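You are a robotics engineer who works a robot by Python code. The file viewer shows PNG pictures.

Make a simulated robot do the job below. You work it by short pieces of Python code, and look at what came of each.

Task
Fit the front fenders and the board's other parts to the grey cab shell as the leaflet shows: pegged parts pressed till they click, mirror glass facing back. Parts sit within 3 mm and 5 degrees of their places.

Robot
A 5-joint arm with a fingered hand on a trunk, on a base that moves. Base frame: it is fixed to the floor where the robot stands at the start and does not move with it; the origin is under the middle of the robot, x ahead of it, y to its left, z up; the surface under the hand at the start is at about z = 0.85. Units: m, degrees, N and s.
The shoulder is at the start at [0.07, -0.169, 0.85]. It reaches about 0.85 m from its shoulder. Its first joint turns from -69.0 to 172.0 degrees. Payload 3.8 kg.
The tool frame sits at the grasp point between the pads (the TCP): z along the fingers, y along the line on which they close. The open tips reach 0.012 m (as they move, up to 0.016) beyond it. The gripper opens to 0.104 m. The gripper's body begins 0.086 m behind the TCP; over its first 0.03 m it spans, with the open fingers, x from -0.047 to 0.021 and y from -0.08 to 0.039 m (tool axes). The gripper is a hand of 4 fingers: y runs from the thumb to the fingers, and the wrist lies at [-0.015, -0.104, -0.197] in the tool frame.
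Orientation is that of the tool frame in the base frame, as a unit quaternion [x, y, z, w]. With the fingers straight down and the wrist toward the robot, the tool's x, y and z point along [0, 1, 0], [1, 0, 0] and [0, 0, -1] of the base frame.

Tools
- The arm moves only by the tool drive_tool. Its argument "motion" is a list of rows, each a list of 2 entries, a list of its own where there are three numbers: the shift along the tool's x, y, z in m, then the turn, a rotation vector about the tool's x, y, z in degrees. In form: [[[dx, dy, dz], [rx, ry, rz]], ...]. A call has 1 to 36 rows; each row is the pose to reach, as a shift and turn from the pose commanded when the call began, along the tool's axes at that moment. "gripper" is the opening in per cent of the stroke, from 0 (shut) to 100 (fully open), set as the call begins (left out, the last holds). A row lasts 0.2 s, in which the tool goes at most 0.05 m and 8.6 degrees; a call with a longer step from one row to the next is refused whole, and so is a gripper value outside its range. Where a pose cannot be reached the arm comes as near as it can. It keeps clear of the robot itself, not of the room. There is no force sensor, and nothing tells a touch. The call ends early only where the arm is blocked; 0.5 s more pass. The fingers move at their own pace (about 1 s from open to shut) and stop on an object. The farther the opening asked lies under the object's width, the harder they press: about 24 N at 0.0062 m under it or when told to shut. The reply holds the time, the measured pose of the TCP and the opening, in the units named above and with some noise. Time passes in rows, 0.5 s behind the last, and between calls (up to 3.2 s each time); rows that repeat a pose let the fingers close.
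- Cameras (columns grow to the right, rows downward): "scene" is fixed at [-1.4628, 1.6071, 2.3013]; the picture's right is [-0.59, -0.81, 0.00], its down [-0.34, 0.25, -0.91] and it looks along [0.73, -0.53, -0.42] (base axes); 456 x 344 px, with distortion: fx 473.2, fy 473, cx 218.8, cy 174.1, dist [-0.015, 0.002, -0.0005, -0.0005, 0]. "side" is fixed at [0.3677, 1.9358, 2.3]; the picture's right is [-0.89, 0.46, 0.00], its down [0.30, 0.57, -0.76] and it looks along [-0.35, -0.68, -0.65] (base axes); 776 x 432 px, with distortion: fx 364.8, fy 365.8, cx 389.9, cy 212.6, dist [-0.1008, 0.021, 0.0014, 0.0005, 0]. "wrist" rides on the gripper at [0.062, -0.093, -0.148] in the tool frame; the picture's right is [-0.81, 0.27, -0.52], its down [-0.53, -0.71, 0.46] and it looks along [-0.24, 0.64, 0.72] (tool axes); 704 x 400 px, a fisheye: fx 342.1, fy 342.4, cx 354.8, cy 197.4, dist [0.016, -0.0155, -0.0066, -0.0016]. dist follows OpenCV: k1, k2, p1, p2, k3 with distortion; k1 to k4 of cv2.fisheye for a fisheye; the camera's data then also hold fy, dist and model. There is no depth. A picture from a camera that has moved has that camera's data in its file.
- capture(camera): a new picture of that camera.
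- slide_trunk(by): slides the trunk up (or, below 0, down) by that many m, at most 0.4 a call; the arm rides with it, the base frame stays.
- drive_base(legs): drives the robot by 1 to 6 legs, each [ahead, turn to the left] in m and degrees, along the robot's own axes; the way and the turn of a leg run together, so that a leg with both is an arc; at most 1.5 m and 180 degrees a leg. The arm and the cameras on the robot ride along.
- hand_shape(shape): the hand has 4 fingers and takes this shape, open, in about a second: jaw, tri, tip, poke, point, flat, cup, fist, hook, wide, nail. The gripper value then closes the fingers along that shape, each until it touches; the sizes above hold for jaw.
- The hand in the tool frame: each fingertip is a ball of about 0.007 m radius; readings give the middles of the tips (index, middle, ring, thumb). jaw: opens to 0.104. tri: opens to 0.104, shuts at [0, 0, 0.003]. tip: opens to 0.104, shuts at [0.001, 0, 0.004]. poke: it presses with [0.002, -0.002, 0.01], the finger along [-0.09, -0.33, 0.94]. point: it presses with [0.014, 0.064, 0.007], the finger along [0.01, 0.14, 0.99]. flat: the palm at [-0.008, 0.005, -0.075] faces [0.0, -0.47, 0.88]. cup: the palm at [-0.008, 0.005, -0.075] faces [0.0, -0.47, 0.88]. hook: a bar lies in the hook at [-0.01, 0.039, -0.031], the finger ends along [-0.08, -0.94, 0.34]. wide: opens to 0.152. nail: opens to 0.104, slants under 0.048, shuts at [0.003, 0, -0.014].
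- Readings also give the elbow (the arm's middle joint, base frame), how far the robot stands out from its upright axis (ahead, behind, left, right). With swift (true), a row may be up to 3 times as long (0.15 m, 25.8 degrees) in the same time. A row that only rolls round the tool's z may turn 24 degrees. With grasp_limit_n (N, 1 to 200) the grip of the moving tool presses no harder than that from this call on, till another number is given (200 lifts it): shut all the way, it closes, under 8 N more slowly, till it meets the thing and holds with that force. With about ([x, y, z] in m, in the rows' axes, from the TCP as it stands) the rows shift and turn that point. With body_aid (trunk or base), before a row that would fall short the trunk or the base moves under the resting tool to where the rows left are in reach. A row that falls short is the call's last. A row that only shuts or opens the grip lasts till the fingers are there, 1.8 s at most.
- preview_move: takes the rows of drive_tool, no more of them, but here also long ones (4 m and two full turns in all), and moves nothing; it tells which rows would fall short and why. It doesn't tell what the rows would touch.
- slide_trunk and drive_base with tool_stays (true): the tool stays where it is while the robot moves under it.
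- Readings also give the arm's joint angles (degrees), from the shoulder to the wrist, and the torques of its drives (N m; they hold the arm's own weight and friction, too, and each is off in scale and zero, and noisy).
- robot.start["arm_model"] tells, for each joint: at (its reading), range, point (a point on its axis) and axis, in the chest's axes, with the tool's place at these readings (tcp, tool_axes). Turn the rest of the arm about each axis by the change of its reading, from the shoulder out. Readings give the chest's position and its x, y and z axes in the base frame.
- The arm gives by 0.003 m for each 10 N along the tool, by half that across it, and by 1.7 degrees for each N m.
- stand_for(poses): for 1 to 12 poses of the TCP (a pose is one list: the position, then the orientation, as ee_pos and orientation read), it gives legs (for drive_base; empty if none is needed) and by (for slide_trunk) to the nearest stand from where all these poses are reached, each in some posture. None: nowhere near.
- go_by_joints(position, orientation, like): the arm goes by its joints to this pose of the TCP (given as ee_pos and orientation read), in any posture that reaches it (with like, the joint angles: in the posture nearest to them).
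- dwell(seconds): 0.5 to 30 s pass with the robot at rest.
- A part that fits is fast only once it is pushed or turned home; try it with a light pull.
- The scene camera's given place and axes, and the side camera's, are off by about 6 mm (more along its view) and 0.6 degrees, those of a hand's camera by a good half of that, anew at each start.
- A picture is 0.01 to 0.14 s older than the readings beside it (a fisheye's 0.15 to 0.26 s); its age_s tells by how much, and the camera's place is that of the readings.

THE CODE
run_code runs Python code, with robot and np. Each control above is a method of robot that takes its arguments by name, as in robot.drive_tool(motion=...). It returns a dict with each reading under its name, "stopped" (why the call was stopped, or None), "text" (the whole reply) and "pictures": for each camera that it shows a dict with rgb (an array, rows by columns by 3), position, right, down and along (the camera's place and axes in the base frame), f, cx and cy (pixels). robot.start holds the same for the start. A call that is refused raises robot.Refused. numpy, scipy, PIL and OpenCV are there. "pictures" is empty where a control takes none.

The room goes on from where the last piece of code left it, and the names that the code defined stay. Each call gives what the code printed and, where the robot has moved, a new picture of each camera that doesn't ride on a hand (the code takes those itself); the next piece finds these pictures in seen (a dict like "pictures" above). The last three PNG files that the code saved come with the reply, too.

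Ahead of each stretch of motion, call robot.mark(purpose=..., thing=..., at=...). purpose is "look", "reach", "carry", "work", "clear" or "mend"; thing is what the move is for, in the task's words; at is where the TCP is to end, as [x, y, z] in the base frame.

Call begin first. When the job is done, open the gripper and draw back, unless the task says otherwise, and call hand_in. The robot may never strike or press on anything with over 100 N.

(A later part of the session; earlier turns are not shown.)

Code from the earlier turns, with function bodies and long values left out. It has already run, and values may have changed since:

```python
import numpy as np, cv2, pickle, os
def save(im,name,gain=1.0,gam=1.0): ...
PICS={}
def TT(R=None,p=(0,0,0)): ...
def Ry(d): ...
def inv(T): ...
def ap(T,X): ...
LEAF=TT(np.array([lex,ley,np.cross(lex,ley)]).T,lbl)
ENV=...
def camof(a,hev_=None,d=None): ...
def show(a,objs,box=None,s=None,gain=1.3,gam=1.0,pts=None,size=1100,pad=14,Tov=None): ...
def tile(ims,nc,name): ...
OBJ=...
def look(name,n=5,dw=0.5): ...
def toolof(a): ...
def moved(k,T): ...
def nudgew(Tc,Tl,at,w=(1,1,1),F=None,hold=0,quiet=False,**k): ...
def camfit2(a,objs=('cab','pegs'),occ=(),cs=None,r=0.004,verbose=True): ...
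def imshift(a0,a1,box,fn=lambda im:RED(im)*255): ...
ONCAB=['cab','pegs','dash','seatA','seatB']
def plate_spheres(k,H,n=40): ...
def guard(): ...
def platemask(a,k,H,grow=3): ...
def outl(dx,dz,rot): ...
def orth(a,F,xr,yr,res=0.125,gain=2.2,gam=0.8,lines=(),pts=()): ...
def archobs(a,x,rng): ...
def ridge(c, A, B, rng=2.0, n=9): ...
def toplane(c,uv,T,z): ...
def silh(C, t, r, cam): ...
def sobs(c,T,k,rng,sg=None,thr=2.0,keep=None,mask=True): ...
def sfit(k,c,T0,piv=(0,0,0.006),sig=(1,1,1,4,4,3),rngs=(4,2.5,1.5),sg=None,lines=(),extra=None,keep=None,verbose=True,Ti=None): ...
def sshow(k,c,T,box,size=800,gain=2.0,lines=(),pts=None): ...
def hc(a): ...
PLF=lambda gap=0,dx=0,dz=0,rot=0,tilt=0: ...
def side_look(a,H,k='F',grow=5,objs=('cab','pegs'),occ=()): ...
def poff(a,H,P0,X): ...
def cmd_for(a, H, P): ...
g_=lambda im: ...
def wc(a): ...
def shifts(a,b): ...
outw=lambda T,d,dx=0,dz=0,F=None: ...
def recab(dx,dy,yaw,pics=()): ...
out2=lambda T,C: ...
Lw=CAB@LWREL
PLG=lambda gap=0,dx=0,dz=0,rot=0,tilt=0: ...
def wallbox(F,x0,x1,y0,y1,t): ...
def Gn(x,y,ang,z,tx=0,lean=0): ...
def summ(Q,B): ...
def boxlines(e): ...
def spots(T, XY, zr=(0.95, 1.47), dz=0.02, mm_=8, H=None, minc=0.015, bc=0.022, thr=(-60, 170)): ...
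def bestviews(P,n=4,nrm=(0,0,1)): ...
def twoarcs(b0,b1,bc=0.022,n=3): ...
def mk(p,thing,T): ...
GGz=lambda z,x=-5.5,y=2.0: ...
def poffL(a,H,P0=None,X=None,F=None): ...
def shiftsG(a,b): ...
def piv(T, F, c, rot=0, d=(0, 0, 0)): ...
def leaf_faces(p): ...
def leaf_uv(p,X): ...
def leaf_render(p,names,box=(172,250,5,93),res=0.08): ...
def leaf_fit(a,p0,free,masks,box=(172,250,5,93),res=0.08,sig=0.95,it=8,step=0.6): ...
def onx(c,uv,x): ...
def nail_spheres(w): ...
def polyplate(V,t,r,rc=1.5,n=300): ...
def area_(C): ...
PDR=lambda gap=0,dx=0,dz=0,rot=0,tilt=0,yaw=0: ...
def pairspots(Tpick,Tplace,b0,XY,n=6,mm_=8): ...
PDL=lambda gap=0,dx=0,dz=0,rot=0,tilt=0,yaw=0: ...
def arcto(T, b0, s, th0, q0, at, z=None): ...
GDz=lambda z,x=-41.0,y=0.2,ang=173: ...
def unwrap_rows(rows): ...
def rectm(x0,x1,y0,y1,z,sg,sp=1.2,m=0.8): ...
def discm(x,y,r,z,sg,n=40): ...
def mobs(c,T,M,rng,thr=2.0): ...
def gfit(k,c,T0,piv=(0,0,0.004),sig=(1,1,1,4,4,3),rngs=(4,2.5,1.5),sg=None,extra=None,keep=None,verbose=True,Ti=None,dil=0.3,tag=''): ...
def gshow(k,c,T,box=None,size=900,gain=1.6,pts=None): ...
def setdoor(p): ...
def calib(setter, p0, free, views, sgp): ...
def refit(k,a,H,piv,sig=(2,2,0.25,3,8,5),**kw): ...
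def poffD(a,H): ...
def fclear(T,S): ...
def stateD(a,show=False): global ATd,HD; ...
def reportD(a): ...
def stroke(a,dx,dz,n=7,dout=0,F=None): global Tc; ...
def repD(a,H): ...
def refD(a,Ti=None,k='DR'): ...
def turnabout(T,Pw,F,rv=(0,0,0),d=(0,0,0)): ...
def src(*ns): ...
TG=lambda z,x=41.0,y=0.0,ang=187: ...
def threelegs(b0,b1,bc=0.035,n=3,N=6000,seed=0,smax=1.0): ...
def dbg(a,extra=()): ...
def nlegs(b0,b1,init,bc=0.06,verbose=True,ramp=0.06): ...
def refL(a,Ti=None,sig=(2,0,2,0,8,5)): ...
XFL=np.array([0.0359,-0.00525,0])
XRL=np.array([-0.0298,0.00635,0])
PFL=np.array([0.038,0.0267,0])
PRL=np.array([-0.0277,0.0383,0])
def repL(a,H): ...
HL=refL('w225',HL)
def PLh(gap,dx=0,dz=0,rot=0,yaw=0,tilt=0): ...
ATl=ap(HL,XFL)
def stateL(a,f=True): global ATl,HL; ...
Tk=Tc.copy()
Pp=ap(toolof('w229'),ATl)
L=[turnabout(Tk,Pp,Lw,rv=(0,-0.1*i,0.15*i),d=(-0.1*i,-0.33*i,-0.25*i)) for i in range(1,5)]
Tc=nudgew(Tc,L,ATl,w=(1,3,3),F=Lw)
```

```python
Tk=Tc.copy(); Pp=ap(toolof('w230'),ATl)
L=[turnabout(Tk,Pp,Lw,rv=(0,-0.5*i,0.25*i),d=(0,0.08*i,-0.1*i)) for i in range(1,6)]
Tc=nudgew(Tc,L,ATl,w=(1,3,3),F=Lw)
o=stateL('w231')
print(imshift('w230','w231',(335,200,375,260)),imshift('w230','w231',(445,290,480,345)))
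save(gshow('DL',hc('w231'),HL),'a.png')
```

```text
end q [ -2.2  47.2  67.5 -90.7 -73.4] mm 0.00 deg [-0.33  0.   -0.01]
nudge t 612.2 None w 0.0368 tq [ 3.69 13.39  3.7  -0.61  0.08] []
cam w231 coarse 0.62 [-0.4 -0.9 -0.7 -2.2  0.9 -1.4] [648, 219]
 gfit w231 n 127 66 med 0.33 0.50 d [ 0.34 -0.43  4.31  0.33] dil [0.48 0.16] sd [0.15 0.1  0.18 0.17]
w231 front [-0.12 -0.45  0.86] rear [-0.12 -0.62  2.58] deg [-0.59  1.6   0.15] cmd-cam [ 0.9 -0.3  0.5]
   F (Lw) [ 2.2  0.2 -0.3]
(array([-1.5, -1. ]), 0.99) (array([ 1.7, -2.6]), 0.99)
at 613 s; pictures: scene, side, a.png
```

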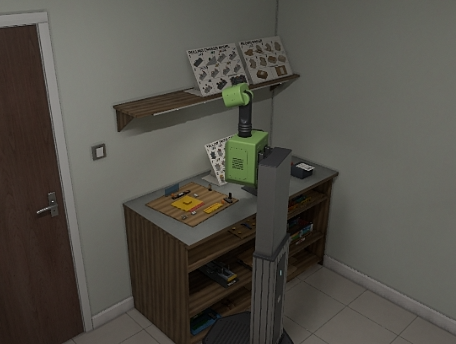

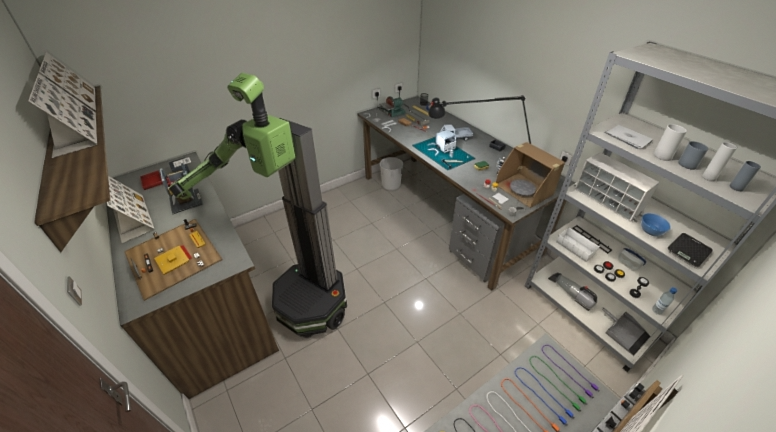

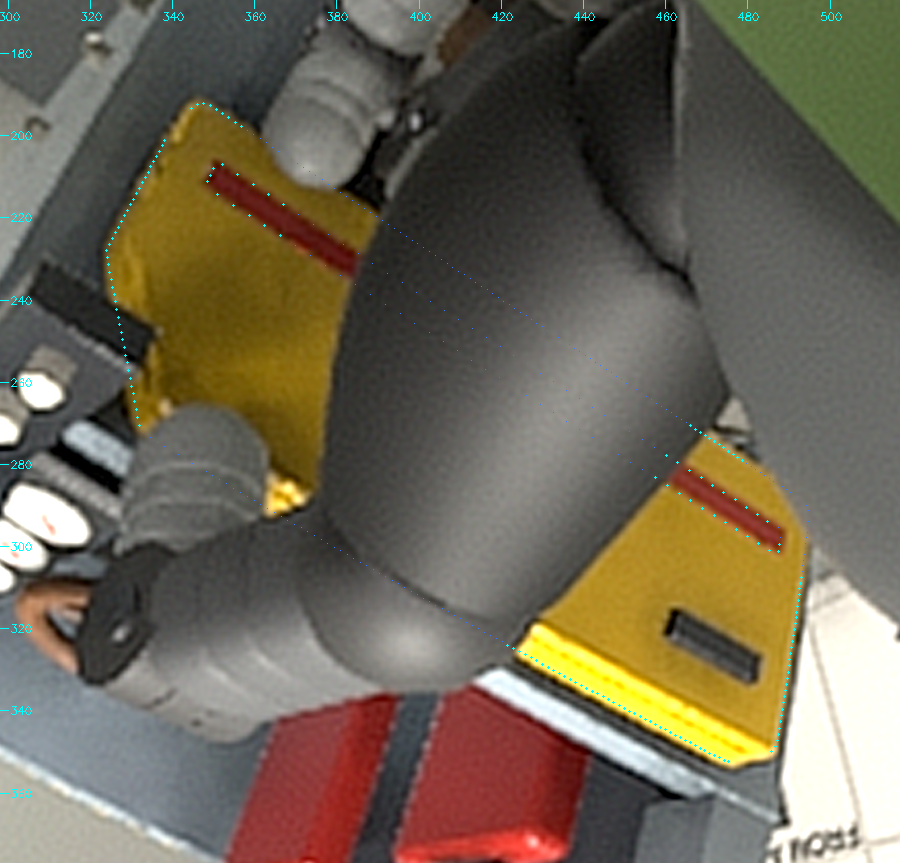

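```python
Pw_=ap(Lw,PRL+[0,0,0.004]); bv=bestviews(Pw_,10,nrm=Lw[:3,2]); print(bv)
ims=[]
for _,a in bv[:8]:
    c=camof(a); v=(c['position']-Pw_)@Lw[:3,:3]; print(a,(v/v[2]).round(2))
    ims.append(orth(a,Lw@TT(None,[0,0,0.0043]),(-42,-12),(24,54),res=0.0625,gain=1.6,pts=[(-27.7,38.3)]))
tile(ims,4,'a.png')
```

```text
[(np.float64(0.208), 'w179'), (np.float64(0.703), 'w13'), (np.float64(0.703), 'w14'), (np.float64(0.715), 'w12'), (np.float64(0.717), 'w15')]
w179 [0.49 0.4  1.  ]
w13 [-0.19  0.09  1.  ]
w14 [-0.19  0.1   1.  ]
w12 [-0.17  0.15  1.  ]
w15 [-0.2   0.16  1.  ]
at 613 s; pictures: a.png
```

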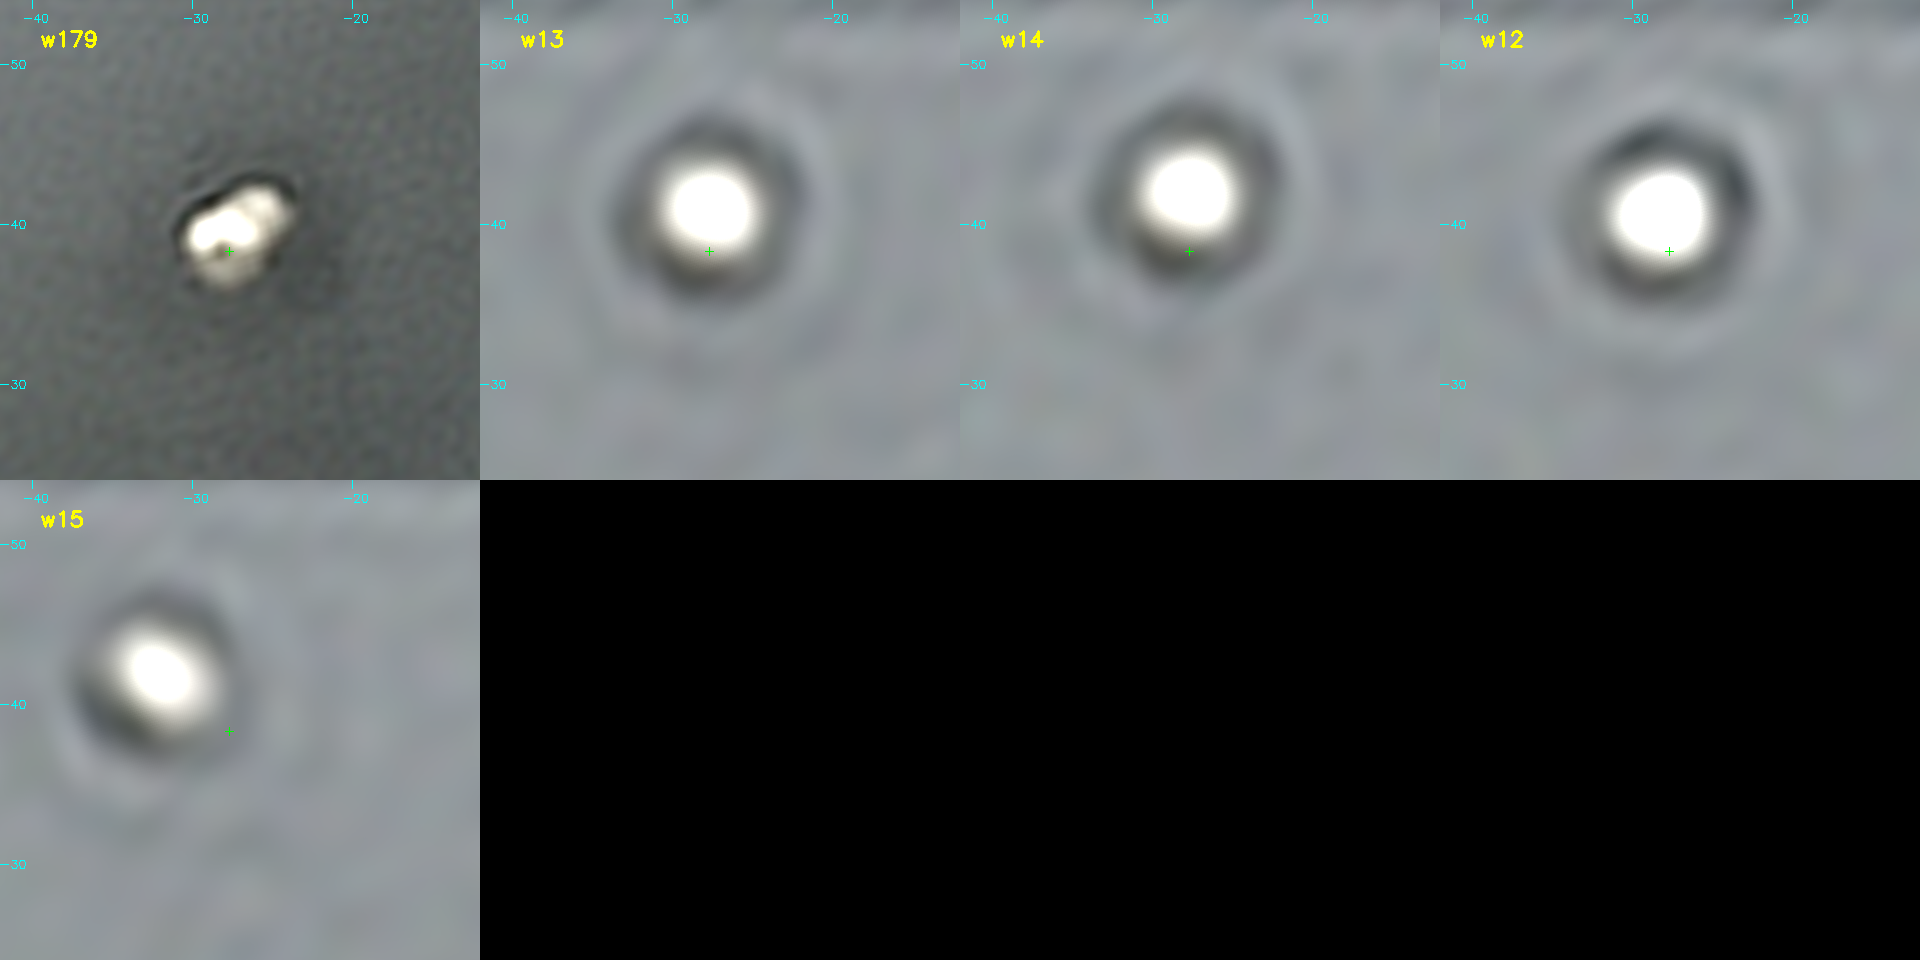

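```python
for a in ('w229','w230','w231'):
    for fg in (4.3,3.0,2.0):
        yw=np.degrees((4.3-fg)/65.7); T0_=Lw@TT(None,PRL+[0,0,0.0043])@TT(Ry(yw),[0,0,0])@TT(None,-XRL)
        T_=gfit('DL',wc(a),T0_,piv=tuple(XRL),sig=(2,2,0,0,0,3),rngs=(3,2,1.5),verbose=False,dil=0.5); P=inv(Lw)@T_
        print(a,fg,((ap(P,XFL)-PFL)*1000).round(2),((ap(P,XRL)-PRL)*1000).round(2))
```

```text
w229 4.3 [0.47 1.01 4.3 ] [0.54 1.42 4.3 ]
w229 3.0 [ 0.33 -0.17  2.99] [0.65 1.44 4.29]
w229 2.0 [ 0.14 -1.01  1.99] [0.66 1.45 4.28]
w230 4.3 [0.78 2.09 4.3 ] [0.69 1.55 4.3 ]
w230 3.0 [0.62 0.99 2.99] [0.75 1.62 4.29]
w230 2.0 [0.43 0.08 1.98] [0.75 1.57 4.27]
w231 4.3 [0.71 2.28 4.3 ] [0.46 0.73 4.3 ]
w231 3.0 [0.67 1.36 2.99] [0.58 0.8  4.29]
w231 2.0 [0.53 0.46 1.98] [0.63 0.79 4.28]
at 613 s; pictures: none, as the robot has not moved
```

```python
Tk=Tc.copy(); Pp=ap(toolof('w231'),ATl)
L=[turnabout(Tk,Pp,Lw,rv=(0,-0.45*i,0.25*i),d=(-0.05*i,0,-0.1*i)) for i in range(1,5)]
Tc=nudgew(Tc,L,ATl,w=(1,3,3),F=Lw)
o=stateL('w232')
print(imshift('w231','w232',(335,200,375,260)),imshift('w231','w232',(445,290,480,345)))
save(gshow('DL',hc('w232'),HL),'a.png')
```

```text
end q [ -0.1  46.8  65.1 -91.6 -74.4] mm 0.00 deg [-0.39  0.01 -0.01]
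nudge t 613.8 None w 0.0367 tq [ 4.16 13.63  4.03 -0.83  0.07] []
cam w232 coarse 0.63 [-0.7 -0.8  0.8 -0.4  2.  -2.8] [563, 255]
 gfit w232 n 123 59 med 0.34 0.44 d [ 0.63 -0.25  6.12 -0.45] dil [ 0.5  -0.01] sd [0.17 0.11 0.22 0.21]
w232 front [-0.01 -0.14  0.71] rear [-0.06 -0.55  2.39] deg [-0.98  1.63  0.37] cmd-cam [ 0.7 -0.5  0.7]
   F (Lw) [2.6 1.4 0. ]
(array([-0.2, -0.3]), 0.99) (array([ 1.3, -0.7]), 0.99)
at 614 s; pictures: scene, side, a.png
```

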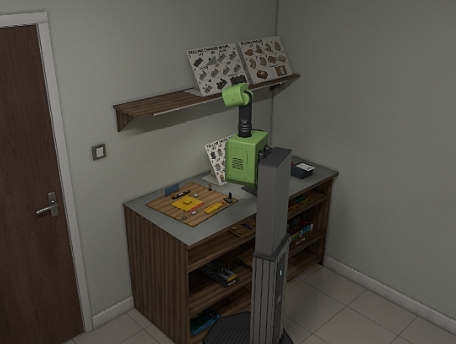

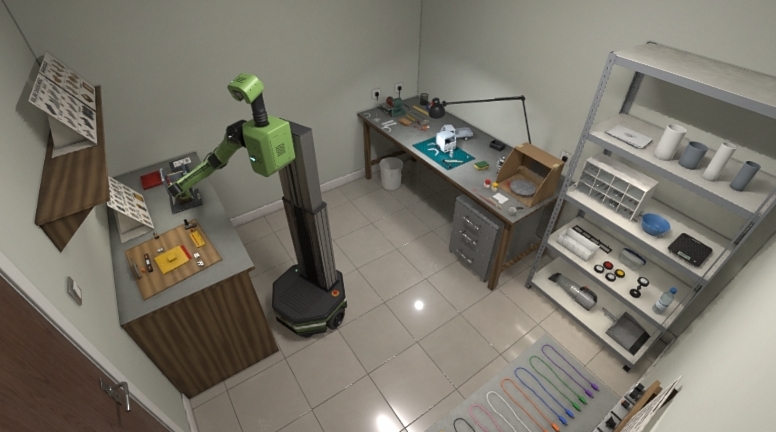

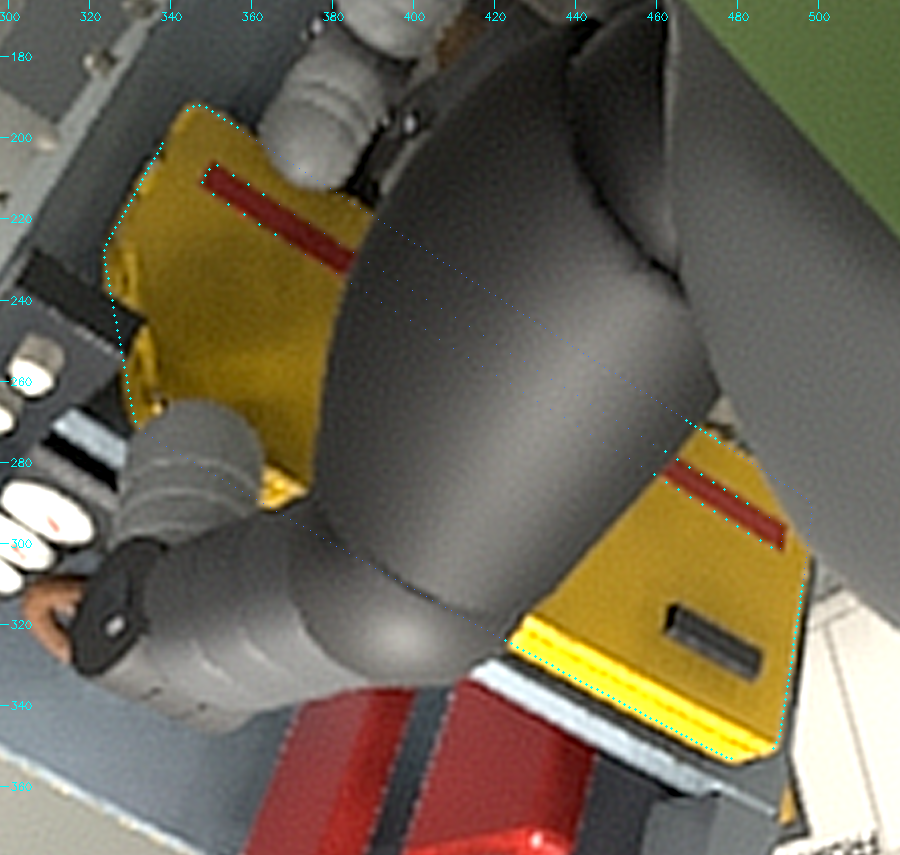

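```python
Tk=Tc.copy(); Pp=ap(toolof('w232'),ATl)
L=[turnabout(Tk,Pp,Lw,rv=(0,-0.2*i,-0.15*i),d=(0,0.05*i,-0.75*i)) for i in range(1,4)]
Tc=nudgew(Tc,L,ATl,w=(1,3,3),F=Lw)
o=stateL('w233')
print(imshift('w232','w233',(335,200,375,260)),imshift('w232','w233',(445,290,480,345)))
save(gshow('DL',hc('w233'),HL),'a.png')
```

```text
end q [  0.2  46.9  64.4 -91.3 -73.9] mm 0.00 deg [ 0.14 -0.    0.  ]
nudge t 615.2 None w 0.0372 tq [ 4.03 15.38  3.71 -0.39 -0.15] []
cam w233 coarse 0.64 [-1.  -0.6  1.1  0.7 -0.5 -2.9] [546, 259]
 gfit w233 n 121 53 med 0.23 0.44 d [-0.32  0.36  5.75  0.01] dil [ 0.31 -0.04] sd [0.18 0.12 0.22 0.22]
w233 front [0.05 0.39 0.57] rear [-0.08 -0.4   1.21] deg [-0.89  0.71  0.69] cmd-cam [-0.3 -1.  -0.9]
   F (Lw) [ 0.5  1.3 -3.9]
(array([1.5, 0.1]), 1.0) (array([ 1.4, -0.4]), 0.99)
at 616 s; pictures: scene, side, a.png
```

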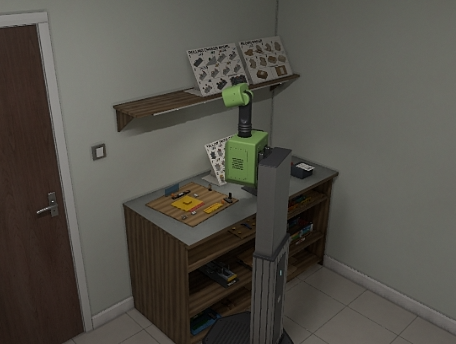

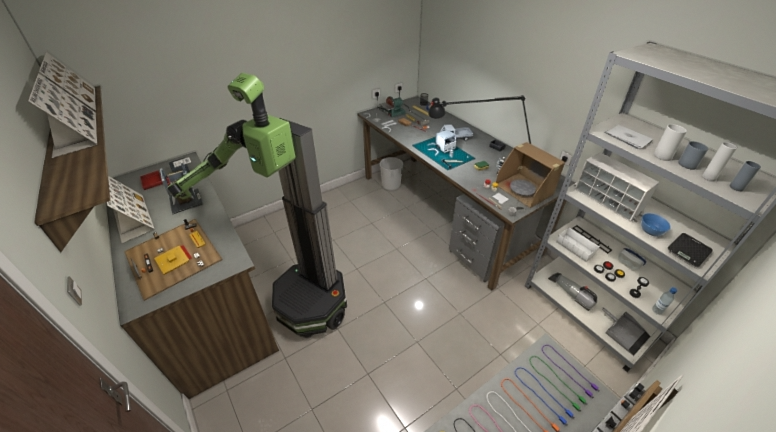

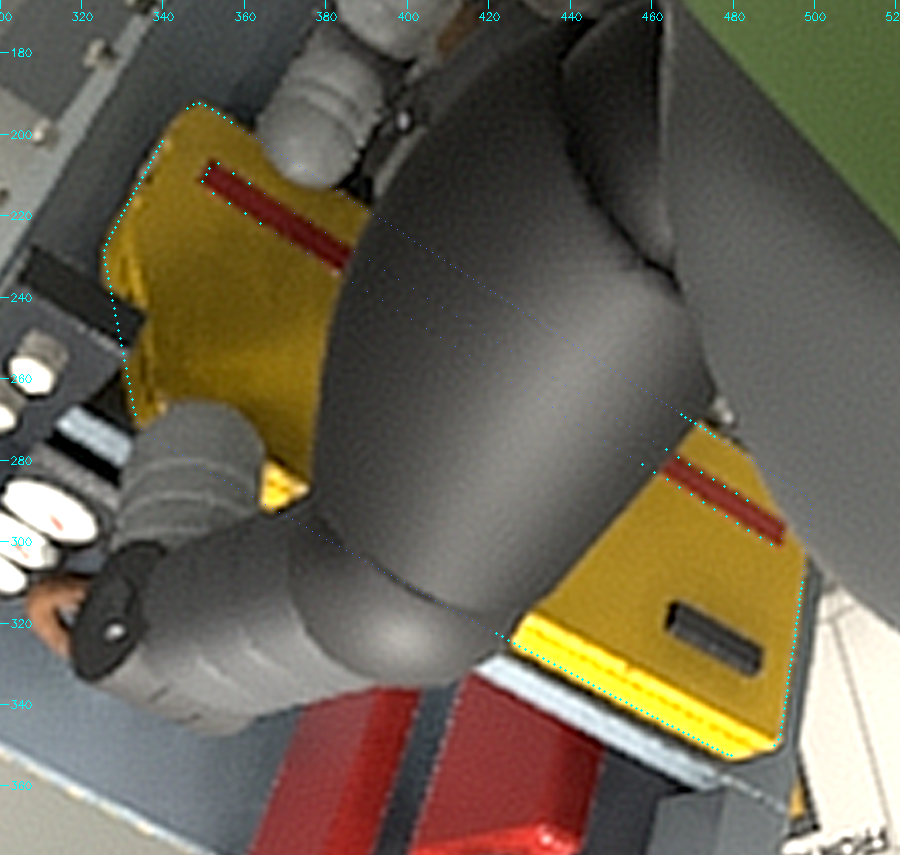

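```python
mk('work','left door',Tc)
Tk=Tc.copy(); Pp=ap(toolof('w233'),ATl)
L=[turnabout(Tk,Pp,Lw,rv=(0,-0.15*i,-0.1*i),d=(0,0,-0.65*i)) for i in range(1,4)]
Tc=nudgew(Tc,L,ATl,w=(1,3,3),F=Lw)
o=stateL('w234')
print(imshift('w233','w234',(335,200,375,260)),imshift('w233','w234',(445,290,480,345)))
for a in ('w233','w234'):
    T_=gfit('DL',wc(a),PDL(0,2.1,0.95),piv=(0,0,0),sig=(2,2,0,0,0,3),rngs=(3,2,1.5),verbose=False,dil=0.5); P=inv(Lw)@T_
    print(a,((ap(P,XFL)-PFL)*1000).round(2),((ap(P,XRL)-PRL)*1000).round(2))
save(gshow('DL',wc('w234'),PDL(0,2.1,0.95)),'a.png')
```

```text
end q [  0.5  46.9  63.8 -91.  -73.6] mm 0.00 deg [ 0.09 -0.    0.  ]
nudge t 616.4 None w 0.0374 tq [ 2.83 15.6   2.97 -0.43 -0.09] []
cam w234 coarse 0.63 [-1.4 -0.  -0.3  0.4 -2.9 -3.7] [546, 266]
 gfit w234 n 119 50 med 0.22 0.30 d [-0.2   0.85  5.37  0.21] dil [ 0.07 -0.04] sd [0.16 0.13 0.2  0.19]
w234 front [0.15 0.9  0.5 ] rear [0.04 0.32 0.29] deg [-0.71 -0.06  0.51] cmd-cam [-0.2 -1.5 -2.3]
   F (Lw) [ 1.6 -0.4 -6. ]
(array([ 0.4, -0.2]), 1.0) (array([ 0.4, -0.7]), 0.99)
w233 [-0.58 -0.02 -0.  ] [-0.82 -1.48  0.  ]
w234 [0.02 0.55 0.  ] [-0.06  0.08  0.  ]
at 617 s; pictures: scene, side, a.png
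```

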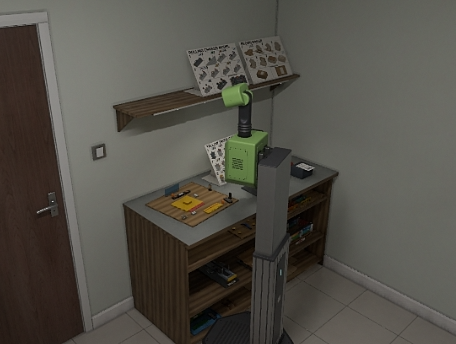

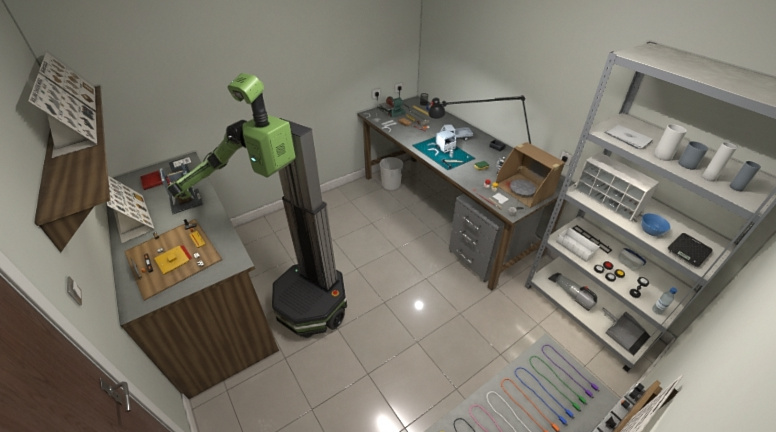

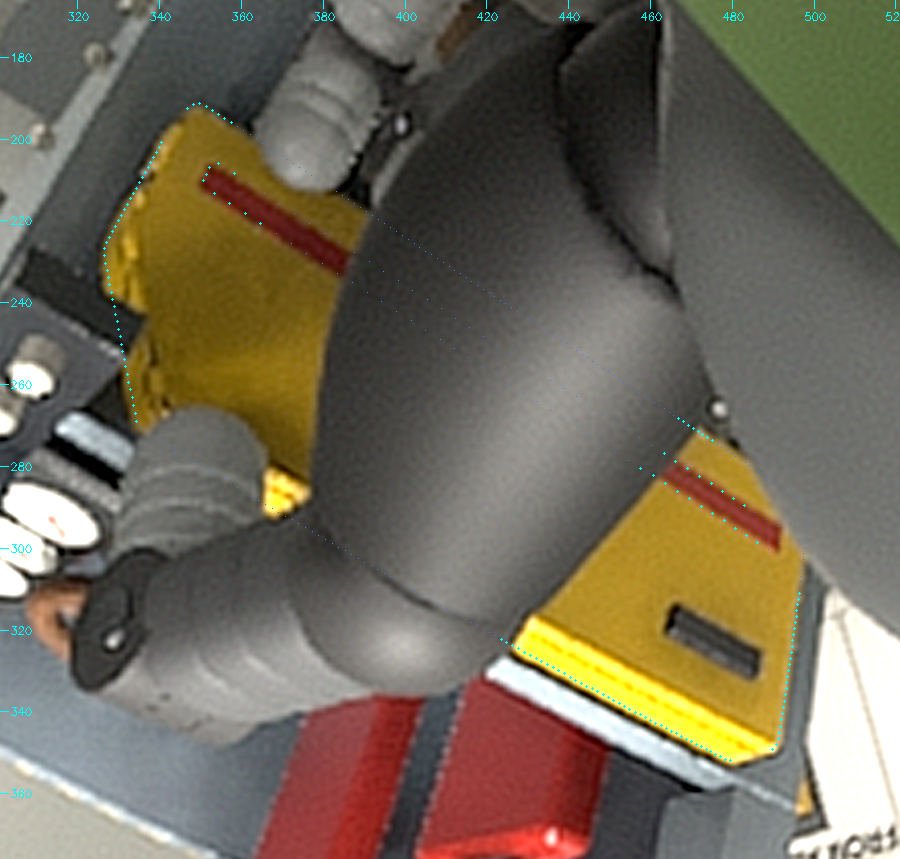

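```python
Tk=Tc.copy()
Tc=nudgew(Tc,[outw(Tk,-0.7,F=Lw),outw(Tk,-1.4,F=Lw)],ATl,w=(1,3,3),F=Lw); o=stateL('w235')
Tc=nudgew(Tc,[outw(Tk,1.0,0,0.3,F=Lw),outw(Tk,3.2,0,0.7,F=Lw),outw(Tk,4.8,0,0.8,F=Lw),outw(Tk,6.0,0,0.8,F=Lw)],ATl,w=(1,3,3),F=Lw); o=stateL('w236')
for a in ('w235','w236'):
    T_=gfit('DL',wc(a),PDL(0,2.1,0.95),piv=(0,0,0),sig=(2,2,0,0,0,3),rngs=(3,2,1.5),verbose=False,dil=0.5); P=inv(Lw)@T_
    print(a,((ap(P,XFL)-PFL)*1000).round(2),((ap(P,XRL)-PRL)*1000).round(2))
save(gshow('DL',wc('w236'),PDL(0,2.1,0.95)),'a.png')
```

```text
end q [  0.5  47.   63.5 -90.8 -73.6] mm 0.00 deg [ 0.06 -0.    0.  ]
nudge t 617.5 None w 0.038 tq [ 2.17 16.91  2.59 -0.41 -0.11] []
cam w235 coarse 0.64 [-1.2  0.1 -0.6  0.5 -3.9 -4. ] [546, 279]
 gfit w235 n 119 50 med 0.23 0.39 d [-0.28  1.05  5.31  0.28] dil [ 0.05 -0.01] sd [0.18 0.12 0.23 0.22]
w235 front [0.06 0.97 0.5 ] rear [-0.06  0.28  0.23] deg [-0.66 -0.12  0.6 ] cmd-cam [-0.2 -1.6 -3.6]
   F (Lw) [ 1.3  1.1 -8.4]
end q [  0.4  46.7  65.  -92.1 -73.4] mm 0.00 deg [-0.19  0.   -0.  ]
nudge t 619.1 None w 0.0376 tq [ 5.67 13.35  4.57 -0.93 -0.13] []
cam w236 coarse 0.62 [-1.  -0.5  0.7 -1.   0.5 -1.5] [550, 216]
 gfit w236 n 121 58 med 0.22 0.28 d [-1.05 -0.21  5.58  0.11] dil [ 0.09 -0.01] sd [0.16 0.11 0.2  0.19]
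w236 front [-0.28  0.4  -0.24] rear [-0.33  0.16 -0.38] deg [-0.83  0.02  0.22] cmd-cam [-0.6 -0.2  3.2]
   F (Lw) [1.2 3.6 3.3]
w235 [-0.04  0.6  -0.  ] [-0.12  0.12  0.  ]
w236 [-0.11  0.63 -0.  ] [-0.13  0.51  0.  ]
at 620 s; pictures: scene, side, a.png
```

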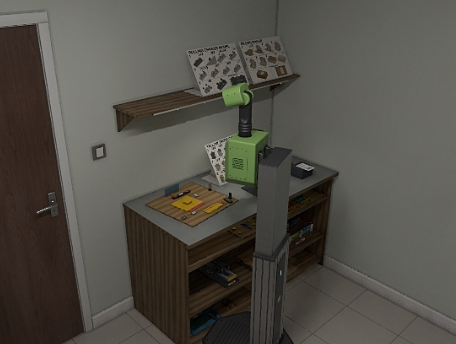

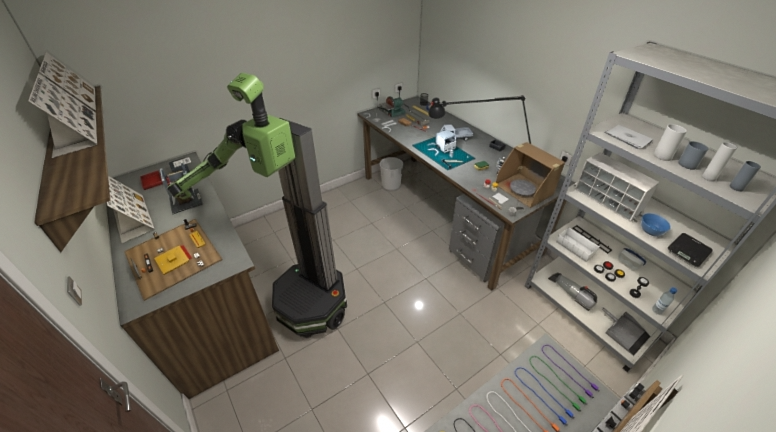

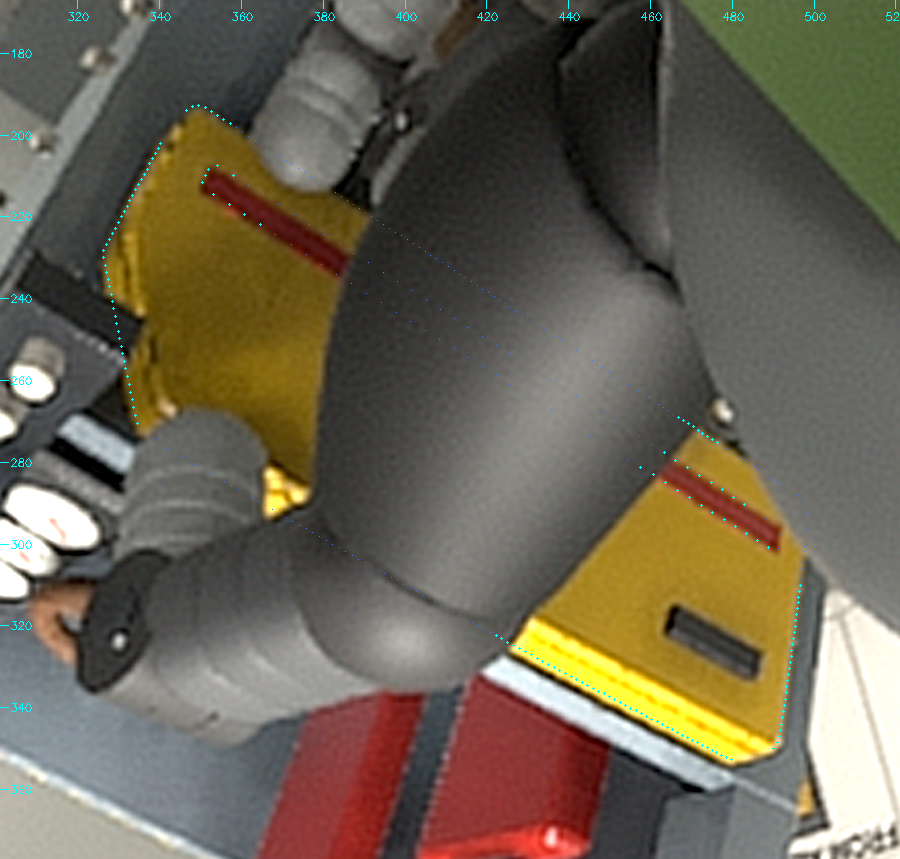

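```python
Tk=outw(Tc,-1.5,F=Lw); Tout=outw(Tk,40,-3,0,F=Lw); mk('clear','left door',Tout)
Tc=nudgew(Tc,[Tk,Tk,outw(Tk,2,F=Lw)],ATl,w=(1,3,3),F=Lw,gripper=47)
Tc=nudgew(Tc,[outw(Tk,12,-0.5,F=Lw),outw(Tk,28,-2,F=Lw),Tout],ATl,w=(1,3,3),F=Lw)
look('w237'); camfit2('w237',['cab','pegs'])
T_=gfit('DL',wc('w237'),PDL(0,2.1,0.95),piv=(0,0,0),sig=(2,2,0,0,0,3),rngs=(3,2,1.5),dil=0.5); print((inv(Lw)@T_)[:3,3]*1000)
moved('doorL',PDL(0,2.1,1.2)); ONCAB.append('doorL'); ENV['a_doorL']=wallbox(Lw,-56,61,9,54,11)
save(PICS['w237']['rgb'],'a.png',gain=1.4)
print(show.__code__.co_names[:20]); print(OBJ['doorL']['kind'],OBJ['hl1']['kind'],OBJ['grille']['kind'],OBJ['bumper']['kind'],OBJ['panel']['kind'])
```

```text
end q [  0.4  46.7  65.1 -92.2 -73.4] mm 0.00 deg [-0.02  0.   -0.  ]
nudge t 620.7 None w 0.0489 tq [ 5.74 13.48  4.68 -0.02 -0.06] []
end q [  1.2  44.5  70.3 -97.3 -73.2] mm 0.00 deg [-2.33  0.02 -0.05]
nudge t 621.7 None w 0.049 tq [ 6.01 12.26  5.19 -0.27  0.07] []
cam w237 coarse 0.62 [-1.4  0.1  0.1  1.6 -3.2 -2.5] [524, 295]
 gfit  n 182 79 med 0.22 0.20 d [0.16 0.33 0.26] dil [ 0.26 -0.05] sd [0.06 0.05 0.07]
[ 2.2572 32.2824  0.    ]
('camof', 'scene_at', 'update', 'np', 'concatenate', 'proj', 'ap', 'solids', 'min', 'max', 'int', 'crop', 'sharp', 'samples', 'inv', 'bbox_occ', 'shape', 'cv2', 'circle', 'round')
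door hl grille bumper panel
at 622 s; pictures: scene, side, a.png
```

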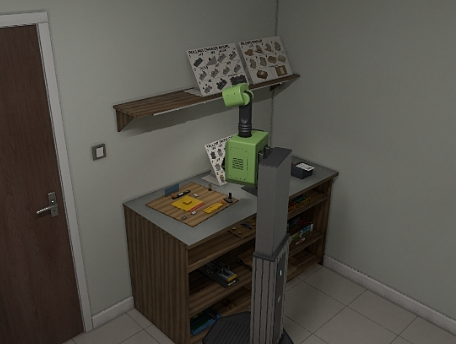

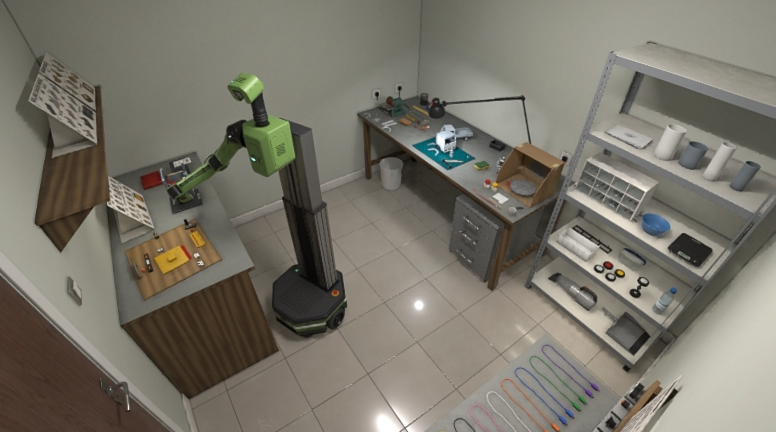

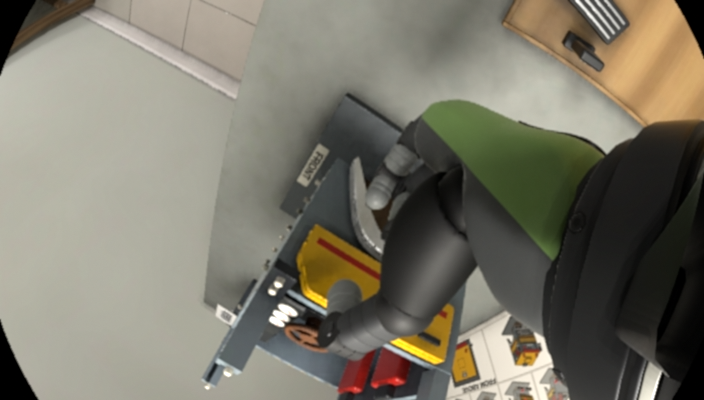

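```python
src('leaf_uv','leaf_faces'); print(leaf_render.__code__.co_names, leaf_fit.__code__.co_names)
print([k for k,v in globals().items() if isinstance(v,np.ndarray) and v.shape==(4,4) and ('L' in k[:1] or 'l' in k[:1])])
Lb=inv(ENV['leaf'][0]); print(Lb.round(3)); print(bestviews(Lb[:3,3],12,nrm=Lb[:3,2]))
```

```text
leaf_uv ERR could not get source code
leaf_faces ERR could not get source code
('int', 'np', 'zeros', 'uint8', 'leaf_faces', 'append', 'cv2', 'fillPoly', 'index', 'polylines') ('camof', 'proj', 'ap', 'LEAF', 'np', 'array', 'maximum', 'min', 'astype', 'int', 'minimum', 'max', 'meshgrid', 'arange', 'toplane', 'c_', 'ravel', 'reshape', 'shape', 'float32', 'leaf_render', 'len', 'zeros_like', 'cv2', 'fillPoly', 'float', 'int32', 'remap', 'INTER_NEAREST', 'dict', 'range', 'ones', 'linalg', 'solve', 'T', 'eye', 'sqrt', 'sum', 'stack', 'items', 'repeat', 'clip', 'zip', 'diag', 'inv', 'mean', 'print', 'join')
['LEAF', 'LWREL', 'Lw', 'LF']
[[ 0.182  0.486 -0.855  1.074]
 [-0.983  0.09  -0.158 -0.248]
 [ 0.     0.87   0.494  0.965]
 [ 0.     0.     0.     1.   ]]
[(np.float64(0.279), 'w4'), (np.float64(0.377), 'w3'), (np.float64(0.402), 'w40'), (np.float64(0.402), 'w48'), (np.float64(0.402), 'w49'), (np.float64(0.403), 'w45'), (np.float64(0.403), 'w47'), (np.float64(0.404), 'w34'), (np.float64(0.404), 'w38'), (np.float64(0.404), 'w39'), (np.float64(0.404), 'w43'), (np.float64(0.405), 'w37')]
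at 622 s; pictures: none, as the robot has not moved
```

```python
print(LEAF.round(3))
im=orth('w4',LEAF,(0,430),(0,300),res=0.22,gain=1.15,gam=1.0); save(im,'a.png')
im=orth('w4',LEAF,(85,345),(0,180),res=0.135,gain=1.15,gam=1.0); save(im,'b.png')
```

```text
[[ 0.182  0.486 -0.855  0.926]
 [-0.983  0.09  -0.158 -0.072]
 [ 0.     0.87   0.494  0.857]
 [ 0.     0.     0.     1.   ]]
at 622 s; pictures: a.png, b.png
```

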